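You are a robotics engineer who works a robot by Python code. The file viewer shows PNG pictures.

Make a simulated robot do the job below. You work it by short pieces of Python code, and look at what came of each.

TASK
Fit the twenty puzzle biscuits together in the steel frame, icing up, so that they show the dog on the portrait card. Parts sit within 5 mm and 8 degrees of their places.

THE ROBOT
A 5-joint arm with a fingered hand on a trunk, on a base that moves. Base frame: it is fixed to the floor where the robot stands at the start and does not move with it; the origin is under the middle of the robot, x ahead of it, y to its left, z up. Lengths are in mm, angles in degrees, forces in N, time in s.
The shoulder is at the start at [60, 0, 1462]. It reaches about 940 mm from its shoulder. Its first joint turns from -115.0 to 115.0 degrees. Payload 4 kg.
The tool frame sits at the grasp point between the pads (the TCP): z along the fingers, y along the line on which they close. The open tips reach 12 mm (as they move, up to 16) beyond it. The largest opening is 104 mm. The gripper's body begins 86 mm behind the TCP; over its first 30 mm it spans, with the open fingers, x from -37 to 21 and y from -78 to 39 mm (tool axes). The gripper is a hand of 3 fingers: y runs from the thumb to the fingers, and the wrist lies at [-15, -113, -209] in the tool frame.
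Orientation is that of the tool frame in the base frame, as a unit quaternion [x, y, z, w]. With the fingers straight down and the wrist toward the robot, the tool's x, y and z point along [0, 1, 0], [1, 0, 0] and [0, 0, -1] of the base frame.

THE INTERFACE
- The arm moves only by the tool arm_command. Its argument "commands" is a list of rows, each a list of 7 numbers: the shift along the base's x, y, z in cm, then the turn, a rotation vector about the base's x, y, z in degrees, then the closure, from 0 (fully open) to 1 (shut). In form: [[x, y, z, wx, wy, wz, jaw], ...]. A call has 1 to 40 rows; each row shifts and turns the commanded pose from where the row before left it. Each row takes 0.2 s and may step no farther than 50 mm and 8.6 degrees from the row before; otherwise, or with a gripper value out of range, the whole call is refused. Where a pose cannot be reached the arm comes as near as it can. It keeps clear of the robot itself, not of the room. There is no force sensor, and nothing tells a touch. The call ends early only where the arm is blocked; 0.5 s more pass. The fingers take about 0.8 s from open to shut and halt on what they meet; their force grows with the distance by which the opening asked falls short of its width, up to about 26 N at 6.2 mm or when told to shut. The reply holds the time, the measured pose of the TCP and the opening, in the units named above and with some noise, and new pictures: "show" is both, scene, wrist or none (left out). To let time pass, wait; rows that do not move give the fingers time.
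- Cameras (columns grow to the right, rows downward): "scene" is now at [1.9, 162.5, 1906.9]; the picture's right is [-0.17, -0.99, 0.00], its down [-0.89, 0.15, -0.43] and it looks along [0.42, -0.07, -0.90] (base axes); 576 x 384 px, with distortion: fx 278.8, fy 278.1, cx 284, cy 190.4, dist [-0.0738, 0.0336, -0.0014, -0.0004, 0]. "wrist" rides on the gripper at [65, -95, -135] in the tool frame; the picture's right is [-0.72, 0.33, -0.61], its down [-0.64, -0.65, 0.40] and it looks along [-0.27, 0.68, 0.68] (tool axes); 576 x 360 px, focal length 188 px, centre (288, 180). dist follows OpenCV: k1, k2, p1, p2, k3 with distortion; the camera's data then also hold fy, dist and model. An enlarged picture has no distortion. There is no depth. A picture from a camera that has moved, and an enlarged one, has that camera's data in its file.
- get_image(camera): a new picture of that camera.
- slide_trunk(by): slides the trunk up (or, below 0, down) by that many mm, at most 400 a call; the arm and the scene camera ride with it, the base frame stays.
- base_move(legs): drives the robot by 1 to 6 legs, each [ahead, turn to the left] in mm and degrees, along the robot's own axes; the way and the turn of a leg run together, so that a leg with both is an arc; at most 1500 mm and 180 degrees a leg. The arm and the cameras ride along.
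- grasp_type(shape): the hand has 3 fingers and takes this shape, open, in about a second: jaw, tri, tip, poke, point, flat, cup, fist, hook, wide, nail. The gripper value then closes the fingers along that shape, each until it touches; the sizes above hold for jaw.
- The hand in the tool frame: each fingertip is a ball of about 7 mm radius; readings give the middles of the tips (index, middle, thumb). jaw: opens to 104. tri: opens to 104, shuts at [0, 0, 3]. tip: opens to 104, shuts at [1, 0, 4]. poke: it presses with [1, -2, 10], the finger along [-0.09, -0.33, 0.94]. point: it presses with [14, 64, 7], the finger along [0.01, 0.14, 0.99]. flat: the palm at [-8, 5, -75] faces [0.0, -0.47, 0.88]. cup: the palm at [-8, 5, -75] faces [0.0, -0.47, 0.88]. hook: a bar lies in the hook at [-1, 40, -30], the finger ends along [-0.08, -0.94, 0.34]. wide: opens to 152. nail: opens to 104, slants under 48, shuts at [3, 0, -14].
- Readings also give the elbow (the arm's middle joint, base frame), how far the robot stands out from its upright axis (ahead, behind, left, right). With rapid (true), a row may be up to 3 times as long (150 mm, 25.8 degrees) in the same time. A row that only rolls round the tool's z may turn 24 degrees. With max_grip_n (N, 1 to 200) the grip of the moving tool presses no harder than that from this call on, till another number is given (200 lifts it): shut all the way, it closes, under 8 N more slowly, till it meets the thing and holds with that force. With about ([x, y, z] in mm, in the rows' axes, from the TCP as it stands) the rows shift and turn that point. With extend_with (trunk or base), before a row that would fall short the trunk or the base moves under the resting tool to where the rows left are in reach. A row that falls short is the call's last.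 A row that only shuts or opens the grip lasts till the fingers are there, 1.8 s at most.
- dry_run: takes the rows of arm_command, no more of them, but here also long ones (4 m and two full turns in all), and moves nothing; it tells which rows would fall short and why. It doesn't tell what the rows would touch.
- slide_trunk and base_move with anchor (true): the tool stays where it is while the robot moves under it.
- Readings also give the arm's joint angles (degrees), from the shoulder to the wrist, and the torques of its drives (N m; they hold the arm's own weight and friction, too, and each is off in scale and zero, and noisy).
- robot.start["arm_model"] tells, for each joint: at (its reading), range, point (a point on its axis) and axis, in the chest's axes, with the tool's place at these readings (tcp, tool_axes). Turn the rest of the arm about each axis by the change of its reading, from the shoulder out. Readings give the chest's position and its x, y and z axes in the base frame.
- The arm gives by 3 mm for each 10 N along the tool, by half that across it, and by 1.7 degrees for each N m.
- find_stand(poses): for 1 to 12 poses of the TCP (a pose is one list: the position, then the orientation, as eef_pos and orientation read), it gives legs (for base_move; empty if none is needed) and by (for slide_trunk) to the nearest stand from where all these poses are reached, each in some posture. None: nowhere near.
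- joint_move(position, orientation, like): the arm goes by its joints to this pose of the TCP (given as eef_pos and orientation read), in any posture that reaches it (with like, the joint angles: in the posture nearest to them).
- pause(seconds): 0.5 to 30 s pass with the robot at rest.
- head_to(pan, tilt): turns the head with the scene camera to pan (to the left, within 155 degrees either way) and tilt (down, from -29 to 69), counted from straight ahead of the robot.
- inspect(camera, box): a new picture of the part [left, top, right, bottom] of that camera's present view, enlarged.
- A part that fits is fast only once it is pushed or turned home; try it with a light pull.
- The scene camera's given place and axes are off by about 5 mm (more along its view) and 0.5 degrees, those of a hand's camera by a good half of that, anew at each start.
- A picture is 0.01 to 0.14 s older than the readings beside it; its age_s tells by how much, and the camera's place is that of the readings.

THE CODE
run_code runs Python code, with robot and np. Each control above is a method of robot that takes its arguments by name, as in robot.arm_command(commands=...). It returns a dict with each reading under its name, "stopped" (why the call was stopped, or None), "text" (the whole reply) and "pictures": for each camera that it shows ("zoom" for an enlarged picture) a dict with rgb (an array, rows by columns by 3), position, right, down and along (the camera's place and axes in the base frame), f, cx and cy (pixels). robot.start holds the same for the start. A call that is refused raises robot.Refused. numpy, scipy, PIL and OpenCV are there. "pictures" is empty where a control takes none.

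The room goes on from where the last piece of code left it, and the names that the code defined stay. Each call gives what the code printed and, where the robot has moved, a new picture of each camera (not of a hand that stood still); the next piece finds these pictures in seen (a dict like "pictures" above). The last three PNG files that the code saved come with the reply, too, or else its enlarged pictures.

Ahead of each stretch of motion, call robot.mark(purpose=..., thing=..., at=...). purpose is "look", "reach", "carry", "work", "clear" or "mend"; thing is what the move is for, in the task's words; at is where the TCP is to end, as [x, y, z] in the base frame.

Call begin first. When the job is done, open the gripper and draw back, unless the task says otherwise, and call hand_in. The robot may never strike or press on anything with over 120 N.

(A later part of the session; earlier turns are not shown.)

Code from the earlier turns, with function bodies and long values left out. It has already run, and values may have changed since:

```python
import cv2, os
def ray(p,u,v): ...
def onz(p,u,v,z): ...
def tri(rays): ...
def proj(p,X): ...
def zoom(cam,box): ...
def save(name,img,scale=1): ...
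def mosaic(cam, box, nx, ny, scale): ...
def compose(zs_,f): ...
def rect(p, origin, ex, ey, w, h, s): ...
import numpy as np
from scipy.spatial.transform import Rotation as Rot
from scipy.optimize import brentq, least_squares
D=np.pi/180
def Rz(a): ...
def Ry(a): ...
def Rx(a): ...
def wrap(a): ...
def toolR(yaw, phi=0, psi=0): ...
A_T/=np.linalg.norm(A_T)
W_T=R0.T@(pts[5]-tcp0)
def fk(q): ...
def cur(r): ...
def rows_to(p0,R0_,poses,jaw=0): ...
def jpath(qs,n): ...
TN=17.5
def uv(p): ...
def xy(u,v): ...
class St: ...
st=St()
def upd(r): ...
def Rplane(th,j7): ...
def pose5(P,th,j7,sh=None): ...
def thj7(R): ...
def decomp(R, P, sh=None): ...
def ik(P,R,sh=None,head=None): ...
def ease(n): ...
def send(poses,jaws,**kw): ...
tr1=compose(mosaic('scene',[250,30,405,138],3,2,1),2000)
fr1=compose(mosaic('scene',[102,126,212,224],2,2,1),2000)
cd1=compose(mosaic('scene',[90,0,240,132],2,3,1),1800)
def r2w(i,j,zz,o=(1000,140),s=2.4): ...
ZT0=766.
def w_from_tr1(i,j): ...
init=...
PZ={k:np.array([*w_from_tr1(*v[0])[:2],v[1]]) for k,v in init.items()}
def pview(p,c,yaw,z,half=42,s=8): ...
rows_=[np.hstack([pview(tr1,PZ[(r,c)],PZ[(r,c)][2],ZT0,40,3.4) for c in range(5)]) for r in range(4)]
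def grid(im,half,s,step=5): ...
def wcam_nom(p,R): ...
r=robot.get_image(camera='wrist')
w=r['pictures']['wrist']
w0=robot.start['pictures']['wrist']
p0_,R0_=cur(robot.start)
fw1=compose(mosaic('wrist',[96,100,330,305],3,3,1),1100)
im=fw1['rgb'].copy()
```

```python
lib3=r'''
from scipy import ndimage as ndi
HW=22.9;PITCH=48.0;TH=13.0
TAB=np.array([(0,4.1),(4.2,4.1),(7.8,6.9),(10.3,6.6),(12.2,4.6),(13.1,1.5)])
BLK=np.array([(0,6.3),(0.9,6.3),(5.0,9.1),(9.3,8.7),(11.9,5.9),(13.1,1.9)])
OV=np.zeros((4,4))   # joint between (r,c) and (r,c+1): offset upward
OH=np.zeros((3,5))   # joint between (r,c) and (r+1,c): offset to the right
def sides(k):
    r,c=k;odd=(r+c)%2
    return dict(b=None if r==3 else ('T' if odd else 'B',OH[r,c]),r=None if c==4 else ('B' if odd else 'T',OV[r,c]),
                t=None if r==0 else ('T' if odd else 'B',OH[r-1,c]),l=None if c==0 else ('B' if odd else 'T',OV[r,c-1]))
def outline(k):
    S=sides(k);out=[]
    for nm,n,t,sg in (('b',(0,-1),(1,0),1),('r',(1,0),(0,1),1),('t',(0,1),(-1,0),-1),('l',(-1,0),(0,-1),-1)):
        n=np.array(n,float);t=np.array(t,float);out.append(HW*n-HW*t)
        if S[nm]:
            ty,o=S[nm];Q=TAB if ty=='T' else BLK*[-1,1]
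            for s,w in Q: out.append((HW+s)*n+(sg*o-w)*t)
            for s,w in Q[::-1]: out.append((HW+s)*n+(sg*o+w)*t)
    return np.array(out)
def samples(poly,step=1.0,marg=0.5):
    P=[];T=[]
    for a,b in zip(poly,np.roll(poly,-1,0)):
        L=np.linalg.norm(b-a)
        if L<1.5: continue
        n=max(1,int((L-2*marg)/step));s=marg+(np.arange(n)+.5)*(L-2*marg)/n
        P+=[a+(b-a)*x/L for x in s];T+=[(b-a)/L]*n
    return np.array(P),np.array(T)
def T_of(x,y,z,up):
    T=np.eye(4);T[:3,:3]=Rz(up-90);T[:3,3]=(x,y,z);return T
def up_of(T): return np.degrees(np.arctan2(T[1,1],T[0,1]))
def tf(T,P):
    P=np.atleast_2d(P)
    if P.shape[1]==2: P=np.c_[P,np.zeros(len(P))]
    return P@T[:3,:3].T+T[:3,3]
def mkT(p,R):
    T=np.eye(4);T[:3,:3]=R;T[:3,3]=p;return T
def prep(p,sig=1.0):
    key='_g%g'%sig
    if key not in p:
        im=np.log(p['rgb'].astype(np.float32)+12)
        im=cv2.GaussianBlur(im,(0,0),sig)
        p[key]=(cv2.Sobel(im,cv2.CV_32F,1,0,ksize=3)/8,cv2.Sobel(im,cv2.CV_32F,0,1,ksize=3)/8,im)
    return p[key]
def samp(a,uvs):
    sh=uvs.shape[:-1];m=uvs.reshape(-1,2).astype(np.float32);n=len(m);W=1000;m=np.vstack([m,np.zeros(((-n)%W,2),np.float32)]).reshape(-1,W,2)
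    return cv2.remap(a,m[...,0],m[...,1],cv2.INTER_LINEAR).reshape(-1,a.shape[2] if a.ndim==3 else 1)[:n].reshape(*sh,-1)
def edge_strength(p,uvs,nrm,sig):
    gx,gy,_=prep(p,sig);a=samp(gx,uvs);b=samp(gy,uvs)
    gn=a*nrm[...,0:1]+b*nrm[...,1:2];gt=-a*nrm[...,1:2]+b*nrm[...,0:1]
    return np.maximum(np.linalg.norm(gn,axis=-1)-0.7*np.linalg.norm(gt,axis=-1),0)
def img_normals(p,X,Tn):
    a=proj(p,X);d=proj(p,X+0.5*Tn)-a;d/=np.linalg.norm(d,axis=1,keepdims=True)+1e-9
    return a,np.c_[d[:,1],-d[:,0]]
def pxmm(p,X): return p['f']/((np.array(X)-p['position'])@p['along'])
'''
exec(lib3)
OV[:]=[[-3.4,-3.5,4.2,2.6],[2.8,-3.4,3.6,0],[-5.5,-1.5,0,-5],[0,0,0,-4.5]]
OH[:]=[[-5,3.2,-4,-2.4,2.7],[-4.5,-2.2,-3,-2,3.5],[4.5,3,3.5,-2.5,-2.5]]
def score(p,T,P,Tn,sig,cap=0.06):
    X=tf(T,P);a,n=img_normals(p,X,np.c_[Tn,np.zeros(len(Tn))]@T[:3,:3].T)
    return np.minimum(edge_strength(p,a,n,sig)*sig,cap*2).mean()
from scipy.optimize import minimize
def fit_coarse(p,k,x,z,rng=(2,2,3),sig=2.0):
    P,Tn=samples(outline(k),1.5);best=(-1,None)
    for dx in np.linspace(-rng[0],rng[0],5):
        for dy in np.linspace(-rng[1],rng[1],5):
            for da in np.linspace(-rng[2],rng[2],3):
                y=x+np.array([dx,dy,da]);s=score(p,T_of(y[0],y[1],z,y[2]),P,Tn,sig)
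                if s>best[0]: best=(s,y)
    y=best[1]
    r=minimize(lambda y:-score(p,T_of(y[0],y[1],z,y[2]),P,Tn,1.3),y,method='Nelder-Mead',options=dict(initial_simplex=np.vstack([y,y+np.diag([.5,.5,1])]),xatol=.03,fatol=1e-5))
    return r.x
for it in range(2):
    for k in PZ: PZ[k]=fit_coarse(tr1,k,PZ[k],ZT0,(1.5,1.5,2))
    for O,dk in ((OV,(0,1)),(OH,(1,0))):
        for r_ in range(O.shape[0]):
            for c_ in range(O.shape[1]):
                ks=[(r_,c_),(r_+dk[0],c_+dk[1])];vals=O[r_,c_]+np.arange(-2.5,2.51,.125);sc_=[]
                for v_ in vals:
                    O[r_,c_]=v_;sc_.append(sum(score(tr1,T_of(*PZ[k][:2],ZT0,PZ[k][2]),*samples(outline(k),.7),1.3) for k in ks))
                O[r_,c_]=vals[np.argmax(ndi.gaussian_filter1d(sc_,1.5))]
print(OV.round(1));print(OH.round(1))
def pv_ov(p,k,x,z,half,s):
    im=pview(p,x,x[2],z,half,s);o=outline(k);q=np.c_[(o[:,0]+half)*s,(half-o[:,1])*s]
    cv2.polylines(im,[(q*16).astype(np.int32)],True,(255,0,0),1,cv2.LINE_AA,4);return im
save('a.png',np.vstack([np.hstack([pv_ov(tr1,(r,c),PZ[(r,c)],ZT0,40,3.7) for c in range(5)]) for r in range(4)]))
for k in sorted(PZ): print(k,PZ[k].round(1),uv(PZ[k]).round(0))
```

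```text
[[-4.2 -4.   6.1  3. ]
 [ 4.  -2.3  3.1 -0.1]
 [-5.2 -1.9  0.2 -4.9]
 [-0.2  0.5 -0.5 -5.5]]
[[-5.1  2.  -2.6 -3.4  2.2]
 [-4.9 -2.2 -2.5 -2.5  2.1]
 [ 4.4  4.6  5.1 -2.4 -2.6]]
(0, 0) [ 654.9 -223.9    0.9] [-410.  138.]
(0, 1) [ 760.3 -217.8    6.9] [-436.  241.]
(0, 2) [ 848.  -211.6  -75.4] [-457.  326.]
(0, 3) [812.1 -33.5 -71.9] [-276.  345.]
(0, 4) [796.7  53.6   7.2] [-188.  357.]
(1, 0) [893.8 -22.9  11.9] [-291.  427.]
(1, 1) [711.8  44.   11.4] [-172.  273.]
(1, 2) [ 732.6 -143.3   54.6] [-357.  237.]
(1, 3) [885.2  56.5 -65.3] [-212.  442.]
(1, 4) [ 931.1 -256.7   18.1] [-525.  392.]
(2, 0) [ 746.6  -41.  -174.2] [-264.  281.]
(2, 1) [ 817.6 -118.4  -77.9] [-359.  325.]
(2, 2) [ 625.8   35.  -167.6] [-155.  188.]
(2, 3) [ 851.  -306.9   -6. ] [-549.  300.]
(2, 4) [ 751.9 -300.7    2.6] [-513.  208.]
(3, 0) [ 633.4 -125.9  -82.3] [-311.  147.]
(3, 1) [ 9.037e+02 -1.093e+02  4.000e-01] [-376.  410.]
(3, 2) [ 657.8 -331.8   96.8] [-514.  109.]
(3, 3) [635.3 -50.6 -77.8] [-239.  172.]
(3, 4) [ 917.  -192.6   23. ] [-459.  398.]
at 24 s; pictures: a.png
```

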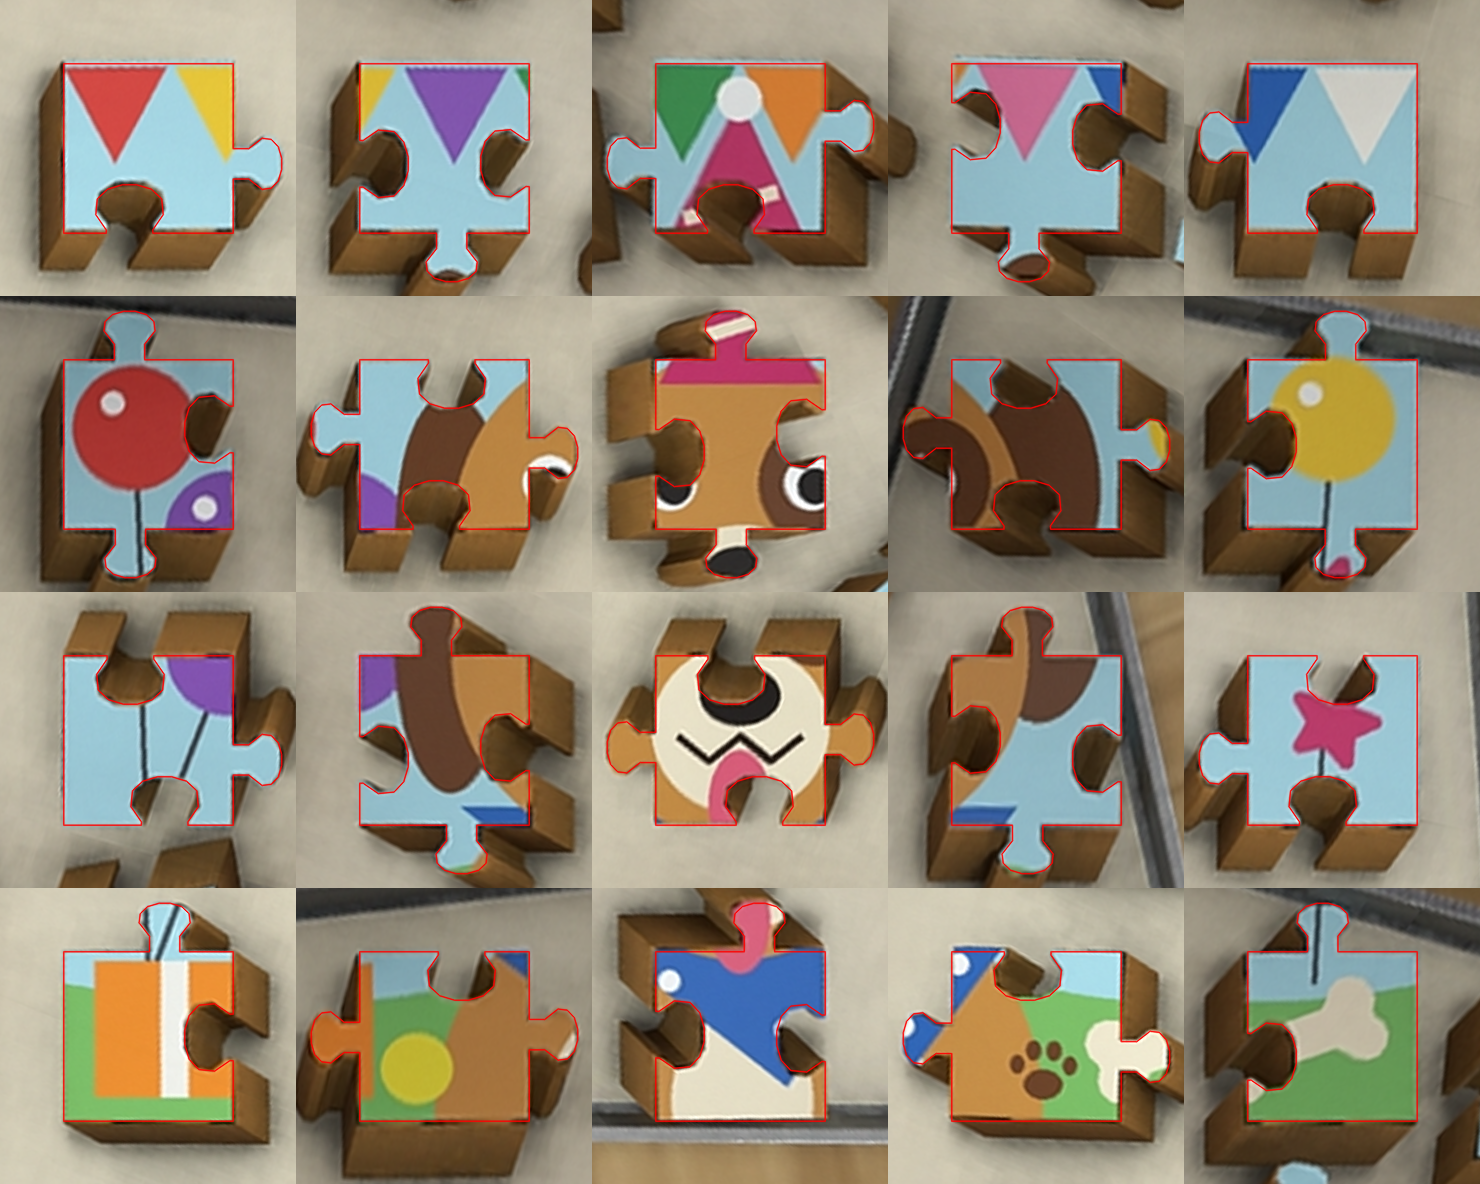

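```python
lib4=r'''
HN=TN+90;VN=-345.
def sync():
    st.cp,st.cR=st.p.copy(),st.R.copy()
def arc_end(x,y,h,L,d):
    c=L*np.sinc(d/360.);return x+c*np.cos((h+d/2)*D),y+c*np.sin((h+d/2)*D),h+d
def line_gap(x,y,h,P,R):
    sh=np.array([x+60*np.cos(h*D),y+60*np.sin(h*D)]);w=(np.array(P)+R@W_T)[:2];a=(R@A_T)[:2];a=a/np.linalg.norm(a)
    d=sh-w;return a[0]*d[1]-a[1]*d[0]
def plan_leg(P,R,vn=None,hn=None,wv=1/12.,wh=1/1.5):
    vn=VN if vn is None else vn;hn=HN if hn is None else hn
    def res(z):
        x,y,h=arc_end(st.ch[0],st.ch[1],st.head,*z)
        return [line_gap(x,y,h,P,R),(uv([x,y])[1]-vn)*wv,wrap(h-hn)*wh,z[1]*0.1]
    z=least_squares(res,[0,0.]).x
    x,y,h=arc_end(st.ch[0],st.ch[1],st.head,*z)
    return z,np.array([x+60*np.cos(h*D),y+60*np.sin(h*D),st.sh[2]]),h
BLOG=[]
def drive(legs):
    a=(st.ch.copy(),st.head);r=upd(robot.base_move(legs=[[float(x) for x in l] for l in legs]));sync()
    d=st.ch-a[0];hm=(a[1]+st.head)/2*D
    BLOG.append((np.round(legs,1).tolist(),round(d[0]*np.cos(hm)+d[1]*np.sin(hm),1),round(-d[0]*np.sin(hm)+d[1]*np.cos(hm),1),round(wrap(st.head-a[1]),2)))
    print('drive',BLOG[-1],'base uv',uv(st.ch).round(0),'head',round(st.head,1),r['stopped'] or '')
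    if r['stopped']: raise RuntimeError(r['stopped'])
    return r
'''
exec(lib4)
k=(0,0);Tk=T_of(*PZ[k][:2],ZT0,PZ[k][2]);Pg=tf(Tk,[5,0])[0];Rg=toolR(PZ[k][2])
x,y,h=arc_end(st.ch[0],st.ch[1],st.head,-300,-27.3);print(uv([x,y]),h)
L=brentq(lambda L:line_gap(*arc_end(x,y,h,L,0),Pg,Rg),-400,400);print(L)
r=drive([[-300,-26.8],[L,0]]);print(r['text'])
```

```text
[-287.70548645 -348.37295642] 107.48932491108353
-59.11952188567216
drive ([[-300.0, -26.8], [-59.1, 0.0]], np.float64(-346.5), np.float64(12.9), np.float64(-25.49)) base uv [-338. -344.] head 109.3 
time: 28.6
eef_pos: [742.2, -125.8, 903.5]
orientation: [0.643, 0.766, -0.002, -0.001]
finger_gap: 97.8
shape: tip
fingertips: [[0.3, 58.1, 2.2], [-9.0, -3.9, -47.2], [0.4, -60.5, 2.5]]
joint angles: [99.5, 31.1, 0.0, 103.1, 0.0, 9.0, -0.1]
joint torques: [-0.54, -16.12, -0.34, -6.7, 0.02, -0.63, -0.01]
elbow: [355.6, -208.0, 1334.6]
trunk travel left (down, up): [-576.0, 414.0]
robot x, y, heading: [175.8, -299.7, 109.2]
stands out: [286.0, 286.0, 326.0, 662.0]
chest position: [173.1, -299.4, 1062.9]
chest axes: [[-0.3305, 0.9438, -0.0002], [-0.9438, -0.3305, 0.0001], [0.0, 0.0002, 1.0]]
head pan, tilt: [-9.8, 64.6]
at 29 s; pictures: scene, wrist
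```

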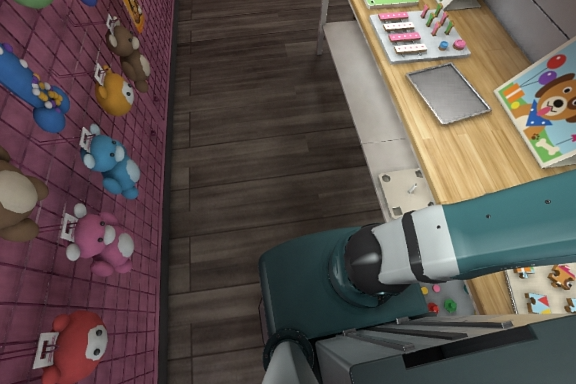

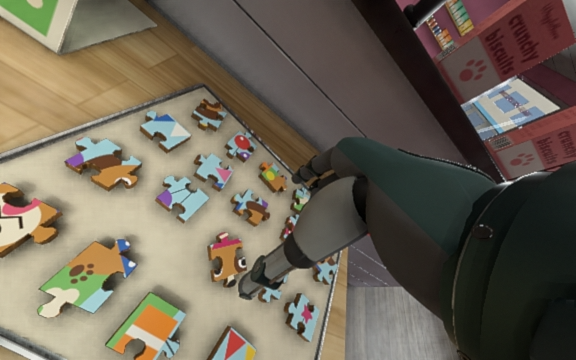

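```python
lib5=r'''
from matplotlib.path import Path as MPath
'''
lib5=r'''
MLOG=[]
def logcam(p):
    Rc=np.c_[p['right'],p['down'],p['along']]
    MLOG.append(np.r_[st.R.T@(p['position']-st.p),Rot.from_matrix(st.R.T@Rc).as_rotvec()])
def inside(poly,Q):
    x,y=Q[:,0:1],Q[:,1:2];a=poly;b=np.roll(poly,-1,0)
    c=((a[:,1]>y)!=(b[:,1]>y))&(x<(b[:,0]-a[:,0])*(y-a[:,1])/(b[:,1]-a[:,1]+1e-12)+a[:,0])
    return c.sum(1)%2==1
def model_edges(p,k,T,bottom=True,step=1.0):
    poly=outline(k);P,Tn=samples(poly,step)
    P3=np.c_[P,np.zeros(len(P))];T3=np.c_[Tn,np.zeros(len(P))]
    if not bottom: return P3,T3
    c=T[:3,:3].T@(p['position']-T[:3,3]);N=np.c_[Tn[:,1],-Tn[:,0]];d=c[:2]-P
    vis=(N*d).sum(1)/np.linalg.norm(d,axis=1)>0.3
    for s in np.linspace(.08,1,10): vis&=~inside(poly,P+d*s*TH/(c[2]+TH))
    return np.vstack([P3,P3[vis]-[0,0,TH]]),np.vstack([T3,T3[vis]])
def seg_dist(p,X,a,b):
    # distance from the sight lines of X to segment ab, and whether the segment is nearer than X
    o=np.array(p['position']);d=X-o;Ld=np.linalg.norm(d,axis=1);d=d/Ld[:,None];best=np.full(len(X),1e9)
    for s in np.linspace(0,1,12):
        c=a+(b-a)*s-o;t=d@c;dist=np.linalg.norm(c[None]-d*t[:,None],axis=1)
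        best=np.minimum(best,np.where(t<Ld+8,dist,1e9))
    return best
def hand_mask(p,X):
    if 'hand' not in p: return np.ones(len(X),bool)
    ok=np.ones(len(X),bool)
    for a,b,r in p['hand']: ok&=seg_dist(p,X,a,b)>r
    return ok
def occl(p,X,others):
    ok=np.ones(len(X),bool)
    for k2,T2 in others:
        Ti=np.linalg.inv(T2);Q=tf(Ti,X);c=tf(Ti,p['position'])[0];poly=outline(k2)
        for zz in (0,-TH/3,-2*TH/3,-TH):
            s=(zz-Q[:,2])/(c[2]-Q[:,2]);ok&=~((s>0.004)&inside(poly,Q[:,:2]+(c[:2]-Q[:,:2])*s[:,None]))
    return ok
def find_edges(p,X,Tn,rng,sig):
    a,n=img_normals(p,X,Tn);off=np.arange(-rng,rng+.01,.5)
    U=a[:,None]+n[:,None]*off[None,:,None];S=edge_strength(p,U,np.broadcast_to(n[:,None],U.shape),sig)
    H,W=p['rgb'].shape[:2];ok=(a[:,0]>rng+4)&(a[:,0]<W-rng-4)&(a[:,1]>rng+4)&(a[:,1]<H-rng-4)
    Sw=np.minimum(S*sig,.25)+.02*S*sig;Sw=Sw*np.exp(-.5*(off/rng)**2)
    pk=np.zeros_like(S,bool);pk[:,1:-1]=(S[:,1:-1]>=S[:,:-2])&(S[:,1:-1]>=S[:,2:])
    i=np.clip(np.argmax(np.where(pk,Sw,0),1),1,len(off)-2);j=np.arange(len(a))
    y0,y1,y2=S[j,i-1],S[j,i],S[j,i+1];sub=np.clip(.5*(y0-y2)/(y0-2*y1+y2-1e-9),-1,1)
    ok&=pk[j,i]&(y1*sig>.02)
    return a+n*(off[i]+.5*sub)[:,None],n,ok,np.clip(y1*sig/.08,0,1)
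def dT(T,x):
    T2=T.copy();T2[:3,:3]=Rot.from_rotvec(np.array(x[3:6])*D).as_matrix()@T[:3,:3];T2[:3,3]+=x[:3];return T2
def fit(p,k,T,dof=(0,1,5),rngs=(2.0,1.2,.7,.5),bottom=False,others=(),prior=None,edges=None):
    dof=list(dof);T0=T.copy()
    for rg in rngs:
        s=pxmm(p,T[:3,3]);P3,T3=edges(p,T) if edges else model_edges(p,k,T,bottom)
        X=tf(T,P3);ok=hand_mask(p,X)&occl(p,X,others)
        E,n,ok2,w=find_edges(p,X,T3@T[:3,:3].T,max(2.5,rg*s),1.2);nvis=ok.sum();ok&=ok2
        def res(y):
            x=np.zeros(6);x[dof]=y;r=((proj(p,tf(dT(T,x),P3[ok]))-E[ok])*n[ok]).sum(1)/s*w[ok]
            return r
        if ok.sum()<12: return T,dict(n=int(ok.sum()),inl=0,rms=9,vis=int(nvis))
        y=least_squares(res,np.zeros(len(dof)),loss='cauchy',f_scale=max(.15,rg/4)).x
        r=res(y)/w[ok];x=np.zeros(6);x[dof]=y;T=dT(T,x)
    inl=np.abs(r)<.35
    return T,dict(n=int(inl.sum()),inl=round(inl.sum()/max(nvis,1),2),rms=round(float(np.sqrt((r[inl]**2).mean())),2),vis=int(nvis))
def search(p,k,T,rxy=6,ra=4,others=(),step=1.0):
    P3,T3=model_edges(p,k,T,False,1.5);X=tf(T,P3);ok=hand_mask(p,X)&occl(p,X,others);P3,T3=P3[ok],T3[ok]
    g=np.arange(-rxy,rxy+.01,step);G=np.array([(a,b,0) for a in g for b in g]);best=(-1,T)
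    sig=max(1.5,round(.45*step*pxmm(p,T[:3,3])*2)/2)
    for da in (np.arange(-ra,ra+.01,2) if ra else [0]):
        T2=dT(T,[0,0,0,0,0,da]);X=tf(T2,P3);a,n=img_normals(p,X,T3@T2[:3,:3].T)
        U=proj(p,(X[None]+G[:,None]).reshape(-1,3)).reshape(len(G),-1,2)
        S=np.minimum(edge_strength(p,U,np.broadcast_to(n,U.shape),sig)*sig,.15).mean(1);i=S.argmax()
        if S[i]>best[0]: best=(S[i],dT(T2,[*G[i],0,0,0]))
    return best[1]
def tilt(T): return np.degrees(np.arccos(min(1,T[2,2])))
def show(T): return '[%.1f %.1f %.1f] up %.1f tilt %.1f'%(*T[:3,3],up_of(T),tilt(T))
def draw(p,items,im=None):
    im=p['rgb'].copy() if im is None else im
    for k,T,col in items:
        o=outline(k);cv2.polylines(im,[(proj(p,tf(T,o))*16).astype(np.int32)],True,col,1,cv2.LINE_AA,4)
    return im
'''
exec(lib5)
tw2=compose(mosaic('wrist',[0,90,340,360],4,4,1),1000);logcam(tw2)
FT={}
for k in sorted(PZ):
    T=T_of(*PZ[k][:2],ZT0,PZ[k][2]);c=proj(tw2,T[:3,3])[0]
    if not(60<c[0]<tw2['rgb'].shape[1]-60 and 0<c[1]<tw2['rgb'].shape[0]-60): continue
    T=search(tw2,k,T,8,2);T3_,i3=fit(tw2,k,T);T4,i4=fit(tw2,k,T3_,(0,1,2,5));T6,i6=fit(tw2,k,T4,range(6),rngs=(.8,.5,.5))
    FT[k]=T4;print(k,(T3_[:2,3]-PZ[k][:2]).round(1),i3,show(T4),i4['inl'],show(T6))
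save('a.png',draw(tw2,[(k,T,(255,0,0)) for k,T in FT.items()]),.8)
```

```text
(0, 1) [-1.6 -3.1] {'n': 73, 'inl': np.float64(0.35), 'rms': 0.17, 'vis': 208} [760.3 -223.6 761.5] up 5.9 tilt 0.0 0.37 [756.2 -217.4 773.4] up 6.8 tilt 4.2
(0, 2) [-0.4 -4.6] {'n': 60, 'inl': np.float64(0.29), 'rms': 0.14, 'vis': 210} [847.1 -215.9 766.8] up -76.2 tilt 0.0 0.3 [853.3 -219.1 758.3] up -74.7 tilt 3.5
(0, 3) [ 0.9 -4.2] {'n': 158, 'inl': np.float64(0.76), 'rms': 0.12, 'vis': 209} [813.0 -37.7 766.1] up -74.0 tilt 0.0 0.76 [813.1 -37.7 766.0] up -74.1 tilt 0.5
(0, 4) [ 2.5 -2.3] {'n': 179, 'inl': np.float64(0.91), 'rms': 0.12, 'vis': 197} [798.6 50.8 766.9] up 6.1 tilt 0.0 0.91 [798.4 50.6 767.3] up 6.0 tilt 0.3
(1, 0) [ 1.3 -3.4] {'n': 173, 'inl': np.float64(0.82), 'rms': 0.14, 'vis': 210} [895.3 -26.3 765.7] up 11.1 tilt 0.0 0.83 [896.4 -26.0 764.6] up 11.0 tilt 0.7
(1, 1) [ 0.8 -1.7] {'n': 187, 'inl': np.float64(0.85), 'rms': 0.15, 'vis': 221} [712.6 42.5 765.7] up 11.4 tilt 0.0 0.83 [712.4 42.2 766.5] up 11.5 tilt 0.8
(1, 2) [-1.2 -2.9] {'n': 166, 'inl': np.float64(0.75), 'rms': 0.15, 'vis': 222} [731.1 -146.1 766.8] up 54.1 tilt 0.0 0.78 [730.6 -145.9 768.1] up 54.2 tilt 1.1
(1, 3) [ 3.2 -2.8] {'n': 155, 'inl': np.float64(0.7), 'rms': 0.13, 'vis': 221} [886.7 53.0 767.8] up -66.4 tilt 0.0 0.73 [886.4 52.8 768.1] up -66.4 tilt 0.4
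(1, 4) [ 7. -1.] {'n': 0, 'inl': 0, 'rms': 9, 'vis': 211} [938.1 -257.7 766.0] up 18.1 tilt 0.0 0 [938.1 -257.7 766.0] up 18.1 tilt 0.0
(2, 0) [ 0.3 -2.8] {'n': 189, 'inl': np.float64(0.9), 'rms': 0.12, 'vis': 209} [747.0 -43.8 765.7] up -175.0 tilt 0.0 0.89 [747.1 -43.7 765.6] up -175.1 tilt 0.3
(2, 1) [-0.3 -3.4] {'n': 173, 'inl': np.float64(0.78), 'rms': 0.17, 'vis': 222} [816.6 -121.8 767.1] up -78.2 tilt 0.0 0.82 [816.9 -121.8 766.6] up -78.8 tilt 1.1
(2, 3) [-3.1 -3.9] {'n': 128, 'inl': np.float64(0.58), 'rms': 0.14, 'vis': 222} [847.4 -310.2 766.7] up -6.9 tilt 0.0 0.58 [847.2 -310.0 766.9] up -7.0 tilt 0.2
(2, 4) [-3.4 -3.7] {'n': 194, 'inl': np.float64(0.93), 'rms': 0.13, 'vis': 208} [748.3 -303.9 766.5] up 1.7 tilt 0.0 0.94 [748.7 -304.7 765.5] up 1.6 tilt 0.5
(3, 0) [-1.6 -2.4] {'n': 157, 'inl': np.float64(0.79), 'rms': 0.1, 'vis': 199} [631.7 -128.4 765.5] up -83.0 tilt 0.0 0.8 [631.8 -128.4 765.4] up -83.0 tilt 0.6
(3, 1) [ 0.3 -3.8] {'n': 172, 'inl': np.float64(0.81), 'rms': 0.16, 'vis': 212} [903.0 -112.9 767.1] up -0.2 tilt 0.0 0.84 [902.5 -112.8 767.7] up -0.3 tilt 0.4
(3, 3) [-0.4 -2.7] {'n': 184, 'inl': np.float64(0.87), 'rms': 0.11, 'vis': 212} [634.9 -53.3 765.5] up -80.0 tilt 0.0 0.86 [634.9 -53.3 765.7] up -80.0 tilt 1.0
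(3, 4) [-0.8 -4.2] {'n': 96, 'inl': np.float64(0.48), 'rms': 0.15, 'vis': 200} [912.8 -195.7 769.2] up 22.6 tilt 0.0 0.53 [912.0 -195.3 769.9] up 22.6 tilt 0.6
at 32 s; pictures: a.png
```

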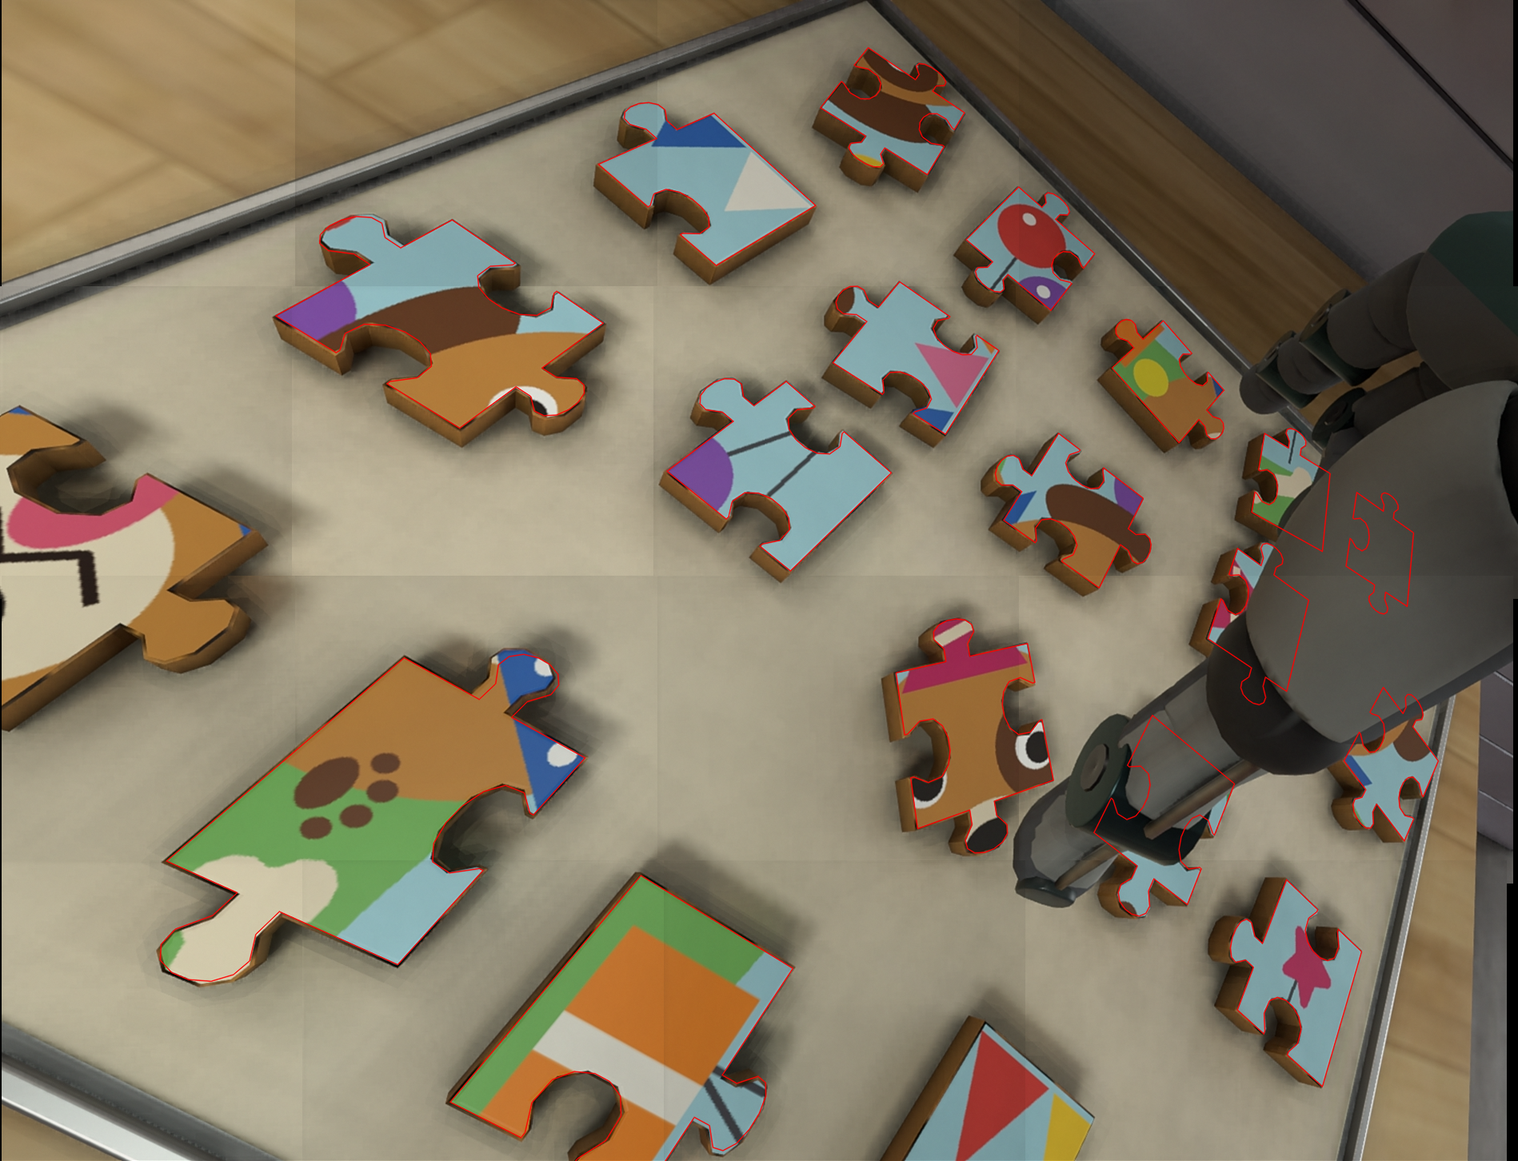

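```python
lib6=r'''
def grip_pose(P,yaw,sh=None,psi=0.):
    f=lambda ph:decomp(toolR(yaw,ph,psi),P,sh)[2]
    ph=brentq(f,-50,50);return toolR(yaw,ph,psi),ph
def path(pts,n=None,vmax=42.,wmax=7.5,minn=2,th=None,j7=None,prof=None):
    # smooth curve from the commanded pose through pts (corners rounded), pitch and roll blended on the way
    th0,j70,_=decomp(st.cR,st.cp)
    if abs(j70)>150 and abs(st.q[6])>150: j70=np.sign(st.q[6])*abs(j70)
    th=th0 if th is None else th;j7=j70 if j7 is None else j7
    C=np.array([st.cp]+[np.array(p,float) for p in pts])
    for _ in range(4):
        if len(C)>2:
            N=[C[0]]
            for i in range(len(C)-1):
                a,b=C[i],C[i+1]
                if i>0: N.append(.75*a+.25*b)
                if i<len(C)-2: N.append(.25*a+.75*b)
            C=np.array(N+[C[-1]])
    s=np.r_[0,np.cumsum(np.linalg.norm(np.diff(C,axis=0),axis=1))]+np.arange(len(C))*1e-9;L=s[-1]
    n=n or max(minn,int(np.ceil(L/vmax*1.3)))
    while True:
        e=ease(n);poses=[]
        for x in e:
            P=np.array([np.interp(x*L,s,C[:,i]) for i in range(3)]);y=x if prof is None else np.clip((x-prof[0])/(prof[1]-prof[0]),0,1)
            if prof is not None: y=y*y*(3-2*y)
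            poses.append((P,pose5(P,th0+(th-th0)*y,j70+(j7-j70)*y)[0]))
        rows=np.array(rows_to(st.cp,st.cR,poses))
        if np.linalg.norm(rows[:,:3],axis=1).max()*10<=min(49,vmax*1.16) and np.linalg.norm(rows[:,3:6],axis=1).max()<=wmax+.8: return poses
        n+=1
def go(pts,R=None,jaw=None,th=None,j7=None,grip=None,jprof=(0,1),**kw):
    if R is not None: th,j7,_=decomp(R,pts[-1])
    poses=path(pts,th=th,j7=j7,**kw);n=len(poses)
    jaw=st.jaw if jaw is None else jaw
    jaws=st.jaw+(jaw-st.jaw)*np.clip((np.arange(1,n+1)/n-jprof[0])/(jprof[1]-jprof[0]),0,1)
    q=ik(*poses[-1]);assert abs(q['j1'])<111.5 and q['d']<694,q
    return send(poses,jaws,**({} if grip is None else dict(max_grip_n=grip)))
def box_of(p,X,marg=6,minw=96):
    q=proj(p,X);l,t=q.min(0)-marg;r,b=q.max(0)+marg
    w=max(r-l,(b-t)*1.6,minw);h=w/1.6;cx,cy=(l+r)/2,(t+b)/2
    w=min(w,576);h=min(h,360);l=np.clip(cx-w/2,0,576-w);t=np.clip(cy-h/2,0,360-h)
    return [l,t,l+w,t+h]
'''
exec(lib6)
k=(0,0);PZ[k]=PZ[k]+[-3,-2.8,-.8];Tk=T_of(*PZ[k][:2],ZT0,PZ[k][2]);Pg=tf(Tk,[5,0])[0]
Rg,ph=grip_pose(Pg,PZ[k][2]);print(ph,ik(Pg,Rg))
robot.mark(purpose='reach',thing='puzzle biscuit for the top left corner',at=[float(x) for x in Pg])
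r=go([Pg+[0,0,35]],Rg,jaw=0.33,vmax=35);print(r['text']);print(st.p-st.cp)
```

```text
-0.42391403782165515 {'j1': np.float64(109.7), 'j2': np.float64(45.4), 'j4': np.float64(111.1), 'j6': np.float64(-13.5), 'j7': np.float64(-0.7), 'd': 395, 'err': np.float64(0.0)}
time: 33.8
eef_pos: [650.0, -232.9, 800.2]
orientation: [0.707, 0.707, -0.001, 0.005]
finger_gap: 72.8
shape: tip
fingertips: [[0.4, 39.8, 4.3], [-9.0, -3.9, -47.2], [-0.2, -41.8, 4.3]]
joint angles: [109.8, 33.4, 0.0, 125.0, 0.0, -15.7, -0.7]
joint torques: [-0.08, -14.03, -0.25, -4.63, -0.01, -0.63, -0.08]
elbow: [372.8, -246.6, 1325.4]
joints allow a turn about the tool's z of: [0.0, 0.0]
trunk travel left (down, up): [-576.0, 414.0]
robot x, y, heading: [175.8, -299.6, 109.1]
stands out: [286.0, 286.0, 326.0, 530.0]
chest position: [173.1, -299.5, 1062.9]
chest axes: [[-0.3293, 0.9442, 0.0], [-0.9442, -0.3293, 0.0001], [0.0, 0.0, 1.0]]
head pan, tilt: [-9.8, 64.6]
[-1.8734714  -1.18990306 -0.8       ]
at 34 s; pictures: scene, wrist
```

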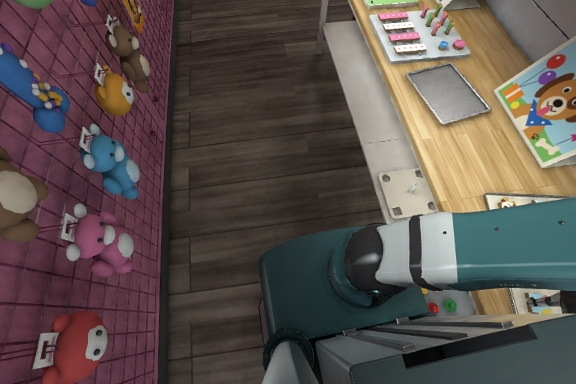

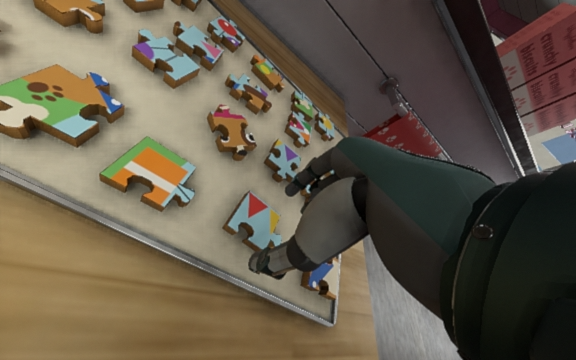

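```python
tw3=compose(mosaic('wrist',[90,90,340,300],3,3,1),1100);logcam(tw3)
for p_,(pp,RR) in ((w0,(p0_,R0_)),(fw1,fw1['tool'])):
    MLOG.append(np.r_[RR.T@(p_['position']-pp),Rot.from_matrix(RR.T@np.c_[p_['right'],p_['down'],p_['along']]).as_rotvec()])
print(np.round(MLOG,3))
MC=mkT([65,-95,-135.],Rot.from_rotvec(np.mean(MLOG,0)[3:]).as_matrix());print(MC.round(4))
def camT(p):
    U,_,Vt=np.linalg.svd(np.c_[p['right'],p['down'],p['along']]);return mkT(p['position'],U@Vt)
def toolT(p): return camT(p)@np.linalg.inv(MC)
TT=toolT(tw3);print(TT[:3,3]-st.cp,Rot.from_matrix(TT[:3,:3]@st.cR.T).as_rotvec()/D)
F3={}
for k in [(0,0),(3,0),(1,2),(0,1),(2,0),(2,1),(3,1),(0,3)]:
    T=T_of(*PZ[k][:2],ZT0,PZ[k][2]);T=search(tw3,k,T,7,2);Ta,ia=fit(tw3,k,T);T4,i4=fit(tw3,k,Ta,(0,1,2,5));F3[k]=T4
    print(k,show(Ta),ia['inl'],show(T4),i4['inl'],show(FT[k]) if k in FT else '')
im=draw(tw3,[(k,T,(255,0,0)) for k,T in F3.items()])
for t in st.tips[[0,2]]:
    X=tf(TT,t)[0];c=proj(tw3,X)[0];rad=7*pxmm(tw3,X);cv2.circle(im,tuple(int(v) for v in c),int(rad),(255,255,0),1)
save('a.png',im[300:,550:],1.2)
```

```text
[[  63.502  -95.698 -134.851   -0.679    0.839    2.347]
 [  63.455  -94.337 -135.479   -0.679    0.837    2.345]
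 [  63.03   -96.732 -135.152   -0.674    0.838    2.344]
 [  64.776  -94.613 -133.884   -0.676    0.838    2.346]]
[[  -0.7198   -0.6405   -0.2675   65.    ]
 [   0.326    -0.6522    0.6844  -95.    ]
 [  -0.6128    0.4054    0.6783 -135.    ]
 [   0.        0.        0.        1.    ]]
[-1.30014167 -2.96042827 -0.25278242] [-0.12546832 -0.31671186 -0.18859493]
(0, 0) [652.7 -225.7 766.0] up 0.5 tilt 0.0 0.91 [652.7 -225.7 766.0] up 0.5 tilt 0.0 0.9 
(3, 0) [631.6 -127.2 766.0] up -83.1 tilt 0.0 0.9 [631.4 -127.3 766.6] up -83.1 tilt 0.0 0.91 [631.7 -128.4 765.5] up -83.0 tilt 0.0
(1, 2) [731.1 -145.4 766.0] up 54.1 tilt 0.0 0.9 [731.8 -145.3 765.3] up 54.1 tilt 0.0 0.87 [731.1 -146.1 766.8] up 54.1 tilt 0.0
(0, 1) [757.4 -220.1 766.0] up 5.6 tilt 0.0 0.68 [758.3 -220.3 765.2] up 5.6 tilt 0.0 0.67 [760.3 -223.6 761.5] up 5.9 tilt 0.0
(2, 0) [739.6 -48.0 766.0] up -176.2 tilt 0.0 0 [739.6 -48.0 766.0] up -176.2 tilt 0.0 0 [747.0 -43.8 765.7] up -175.0 tilt 0.0
(2, 1) [817.3 -121.4 766.0] up -78.9 tilt 0.0 0.47 [808.1 -122.3 771.1] up -78.7 tilt 0.0 0.46 [816.6 -121.8 767.1] up -78.2 tilt 0.0
(3, 1) [902.7 -112.3 766.0] up -1.6 tilt 0.0 0 [902.7 -112.3 766.0] up -1.6 tilt 0.0 0 [903.0 -112.9 767.1] up -0.2 tilt 0.0
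(0, 3) [805.1 -40.5 766.0] up -73.9 tilt 0.0 0 [805.1 -40.5 766.0] up -73.9 tilt 0.0 0 [813.0 -37.7 766.1] up -74.0 tilt 0.0
at 34 s; pictures: a.png
```

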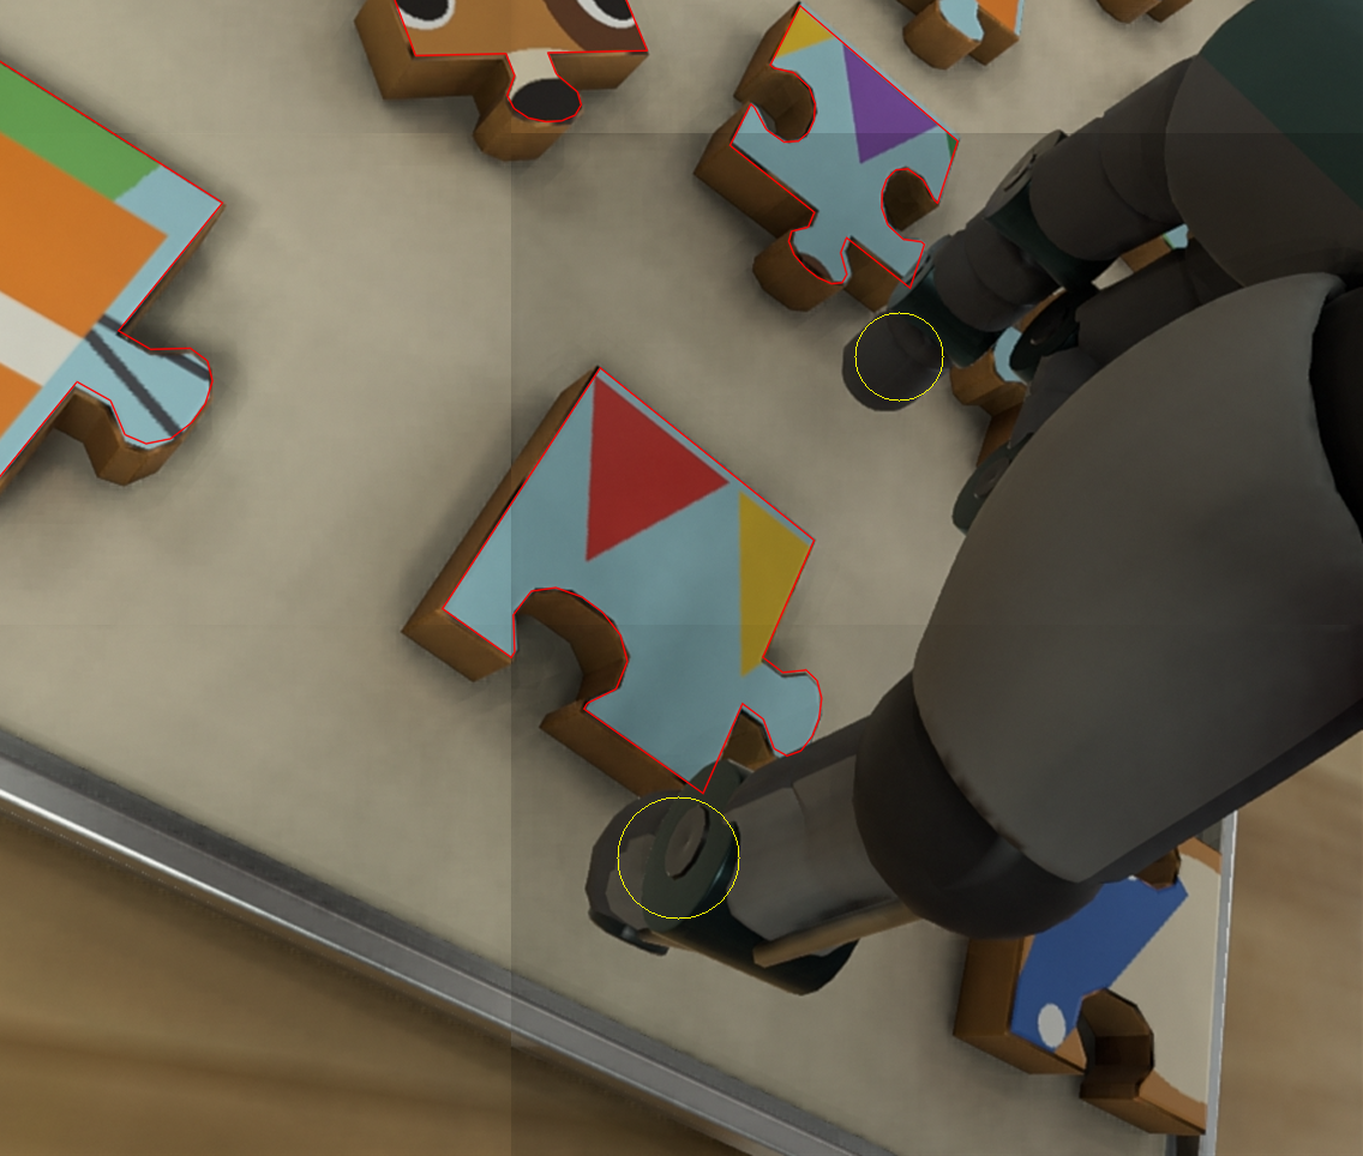

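```python
MC=mkT(np.mean(MLOG,0)[:3],Rot.from_rotvec(np.mean(MLOG,0)[3:]).as_matrix())
TIPOFF=np.array([-1,-1.9,2.0])
def resync(p):
    TT=toolT(p);st.cp=TT[:3,3].copy();st.cR=pose5(st.cp,*decomp(TT[:3,:3],st.cp)[:2])[0];return TT
resync(tw3)
k=(0,0);Tk=F3[k];G=tf(Tk,[5,0,-3])[0];Rg,ph=grip_pose(G,up_of(Tk))
Pg=G-Rg@(np.array([0,-1,4.5])+TIPOFF);Rg,ph=grip_pose(Pg,up_of(Tk));print(Pg,ph)
r=go([[Pg[0],Pg[1],Pg[2]+14],Pg],Rg,jaw=0.42,n=5);print(st.p-st.cp,st.tips,st.gap)
def snap(X,marg=8,minw=96):
    w=robot.get_image(camera='wrist')['pictures']['wrist'];z=zoom('wrist',np.round(box_of(w,X,marg,minw)));logcam(z);return z
def corners(T,h=37): return tf(T,[[h,h,0],[h,-h,0],[-h,h,0],[-h,-h,0],[0,0,-TH]])
za=snap(corners(Tk,30));print(toolT(za)[:3,3]-st.cp)
r=send([(st.cp,st.cR)],1.0,max_grip_n=8);print(r['text'])
zb=snap(corners(Tk,30));print(toolT(zb)[:3,3]-st.cp)
ims=[]
for z_ in (za,zb):
    T,i=fit(z_,k,search(z_,k,Tk,4,4));T6,i6=fit(z_,k,T,range(6),rngs=(1,.6,.5));print(show(T),i,show(T6),i6)
    ims.append(draw(z_,[(k,T6,(255,0,0))]))
print('in tool',(np.linalg.inv(toolT(zb))@T6).round(3))
save('a.png',np.hstack(ims),1.3)
```

```text
[ 655.61438349 -229.57519324  769.4560072 ] -0.46359187375773364
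[ 1.28561651  3.57519324 -0.2560072 ] [[  0.3  36.7   3.8]
 [ -9.   -3.9 -47.2]
 [ -0.3 -38.1   2.9]] 59.5
[ 1.20294245  2.59222835 -0.1899855 ]
time: 36.8
eef_pos: [656.8, -226.0, 769.3]
orientation: [0.705, 0.71, -0.003, -0.001]
finger_gap: 41.5
shape: tip
fingertips: [[0.4, 26.7, 4.2], [-9.2, -3.6, -52.0], [-0.1, -30.3, 3.0]]
joint angles: [109.0, 38.9, 0.0, 122.3, 0.0, -17.9, -0.2]
joint torques: [-0.46, -15.36, -0.11, -3.96, 0.01, -0.68, -0.02]
elbow: [394.7, -243.8, 1298.3]
joints allow a turn about the tool's z of: [0.0, 0.0]
trunk travel left (down, up): [-576.0, 414.0]
robot x, y, heading: [175.8, -299.6, 109.1]
stands out: [286.0, 286.0, 326.0, 533.0]
chest position: [173.1, -299.6, 1062.9]
chest axes: [[-0.3293, 0.9442, 0.0], [-0.9442, -0.3293, 0.0001], [0.0001, 0.0, 1.0]]
head pan, tilt: [-9.8, 64.6]
[ 1.08659373  2.49179961 -0.10122473]
[652.2 -225.8 766.0] up 0.5 tilt 0.0 {'n': 151, 'inl': np.float64(0.76), 'rms': 0.11, 'vis': 198} [652.2 -225.9 765.9] up 0.5 tilt 0.2 {'n': 151, 'inl': np.float64(0.76), 'rms': 0.11, 'vis': 198}
[654.1 -225.7 766.0] up 0.6 tilt 0.0 {'n': 131, 'inl': np.float64(0.66), 'rms': 0.11, 'vis': 198} [654.1 -225.7 765.9] up 0.6 tilt 0.1 {'n': 133, 'inl': np.float64(0.67), 'rms': 0.11, 'vis': 198}
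in tool [[-1.     0.006 -0.004  1.398]
 [ 0.006  1.    -0.008 -2.566]
 [ 0.004 -0.008 -1.     3.423]
 [ 0.     0.     0.     1.   ]]
at 37 s; pictures: scene, wrist, a.png
```

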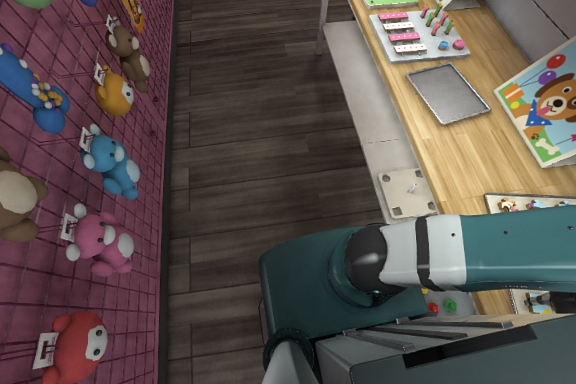

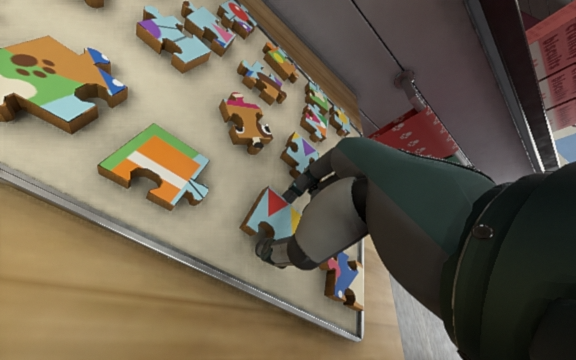

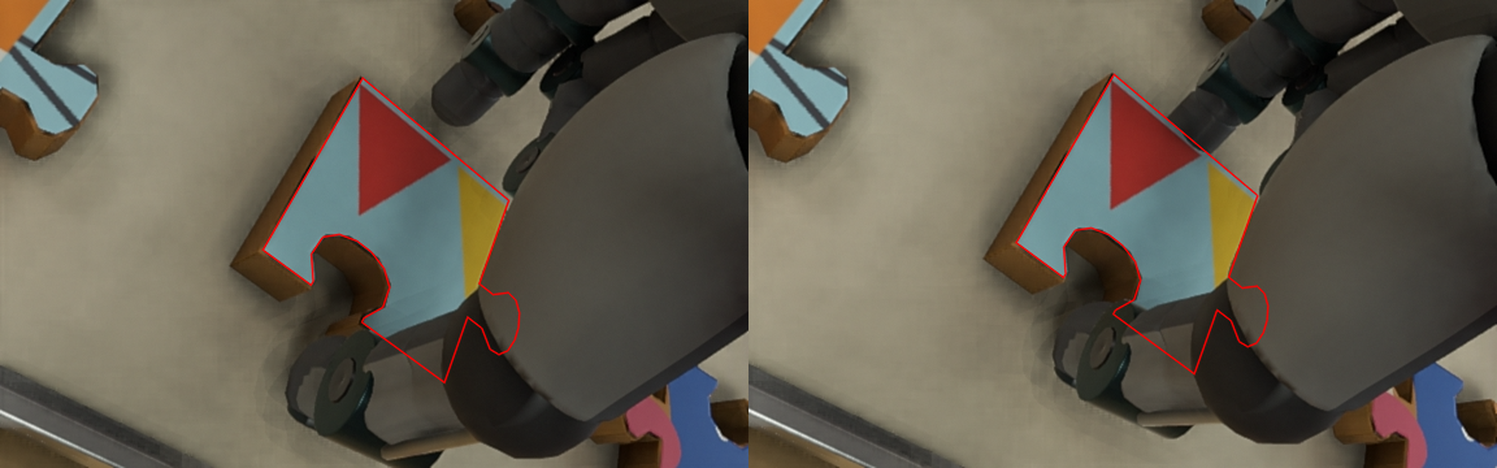

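```python
G_IN=np.linalg.inv(toolT(zb))@T6
for nm,Q,zs_ in (('floor',[(237,370),(846,100),(1312,597)],(751,753,755)),('walltop',[(218,358),(848,79),(1324,590)],(758,760,762)),('rim',[(206,353),(849,69),(1333,587)],(760,762,764))):
    for zz in zs_:
        X=np.array([onz(fw1,*q,zz) for q in Q]);a=X[1]-X[0];b=X[2]-X[1]
        print(nm,zz,X[:,:2].round(1).tolist(),np.linalg.norm(a).round(1),np.linalg.norm(b).round(1),np.degrees(np.arctan2(a[1],a[0])).round(2),(np.degrees(np.arctan2(b[1],b[0]))+90).round(2),((X[0]+X[2])/2).round(1))
z1=zoom('wrist',[235,175,331,235])
im=np.hstack([cv2.resize(fw1['rgb'][30:160,770:930],None,fx=4,fy=4,interpolation=cv2.INTER_CUBIC),cv2.resize(fw1['rgb'][300:430,140:300],None,fx=4,fy=4,interpolation=cv2.INTER_CUBIC)])
save('a.png',im)
```

```text
floor 751 [[348.9, 550.4], [519.8, 638.1], [632.5, 424.7]] 192.1 241.3 27.16 27.84 [490.7 487.6 751. ]
floor 753 [[348.7, 549.4], [518.4, 636.4], [630.4, 424.5]] 190.8 239.6 27.16 27.84 [489.5 486.9 753. ]
floor 755 [[348.6, 548.3], [517.1, 634.7], [628.2, 424.4]] 189.4 237.9 27.16 27.84 [488.4 486.3 755. ]
walltop 758 [[345.9, 549.8], [518.9, 641.1], [632.6, 425.0]] 195.6 244.2 27.81 27.76 [489.2 487.4 758. ]
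walltop 760 [[345.7, 548.7], [517.5, 639.3], [630.4, 424.8]] 194.2 242.4 27.81 27.76 [488.1 486.8 760. ]
walltop 762 [[345.6, 547.6], [516.1, 637.6], [628.2, 424.6]] 192.8 240.7 27.81 27.76 [486.9 486.1 762. ]
rim 760 [[344.1, 550.1], [519.3, 643.6], [635.7, 424.7]] 198.7 247.9 28.09 28.0 [489.9 487.4 760. ]
rim 762 [[343.9, 549.0], [517.9, 641.8], [633.4, 424.6]] 197.2 246.1 28.09 28.0 [488.7 486.8 762. ]
rim 764 [[343.8, 547.9], [516.5, 640.1], [631.2, 424.4]] 195.8 244.3 28.09 28.0 [487.5 486.1 764. ]
at 37 s; pictures: a.png
```

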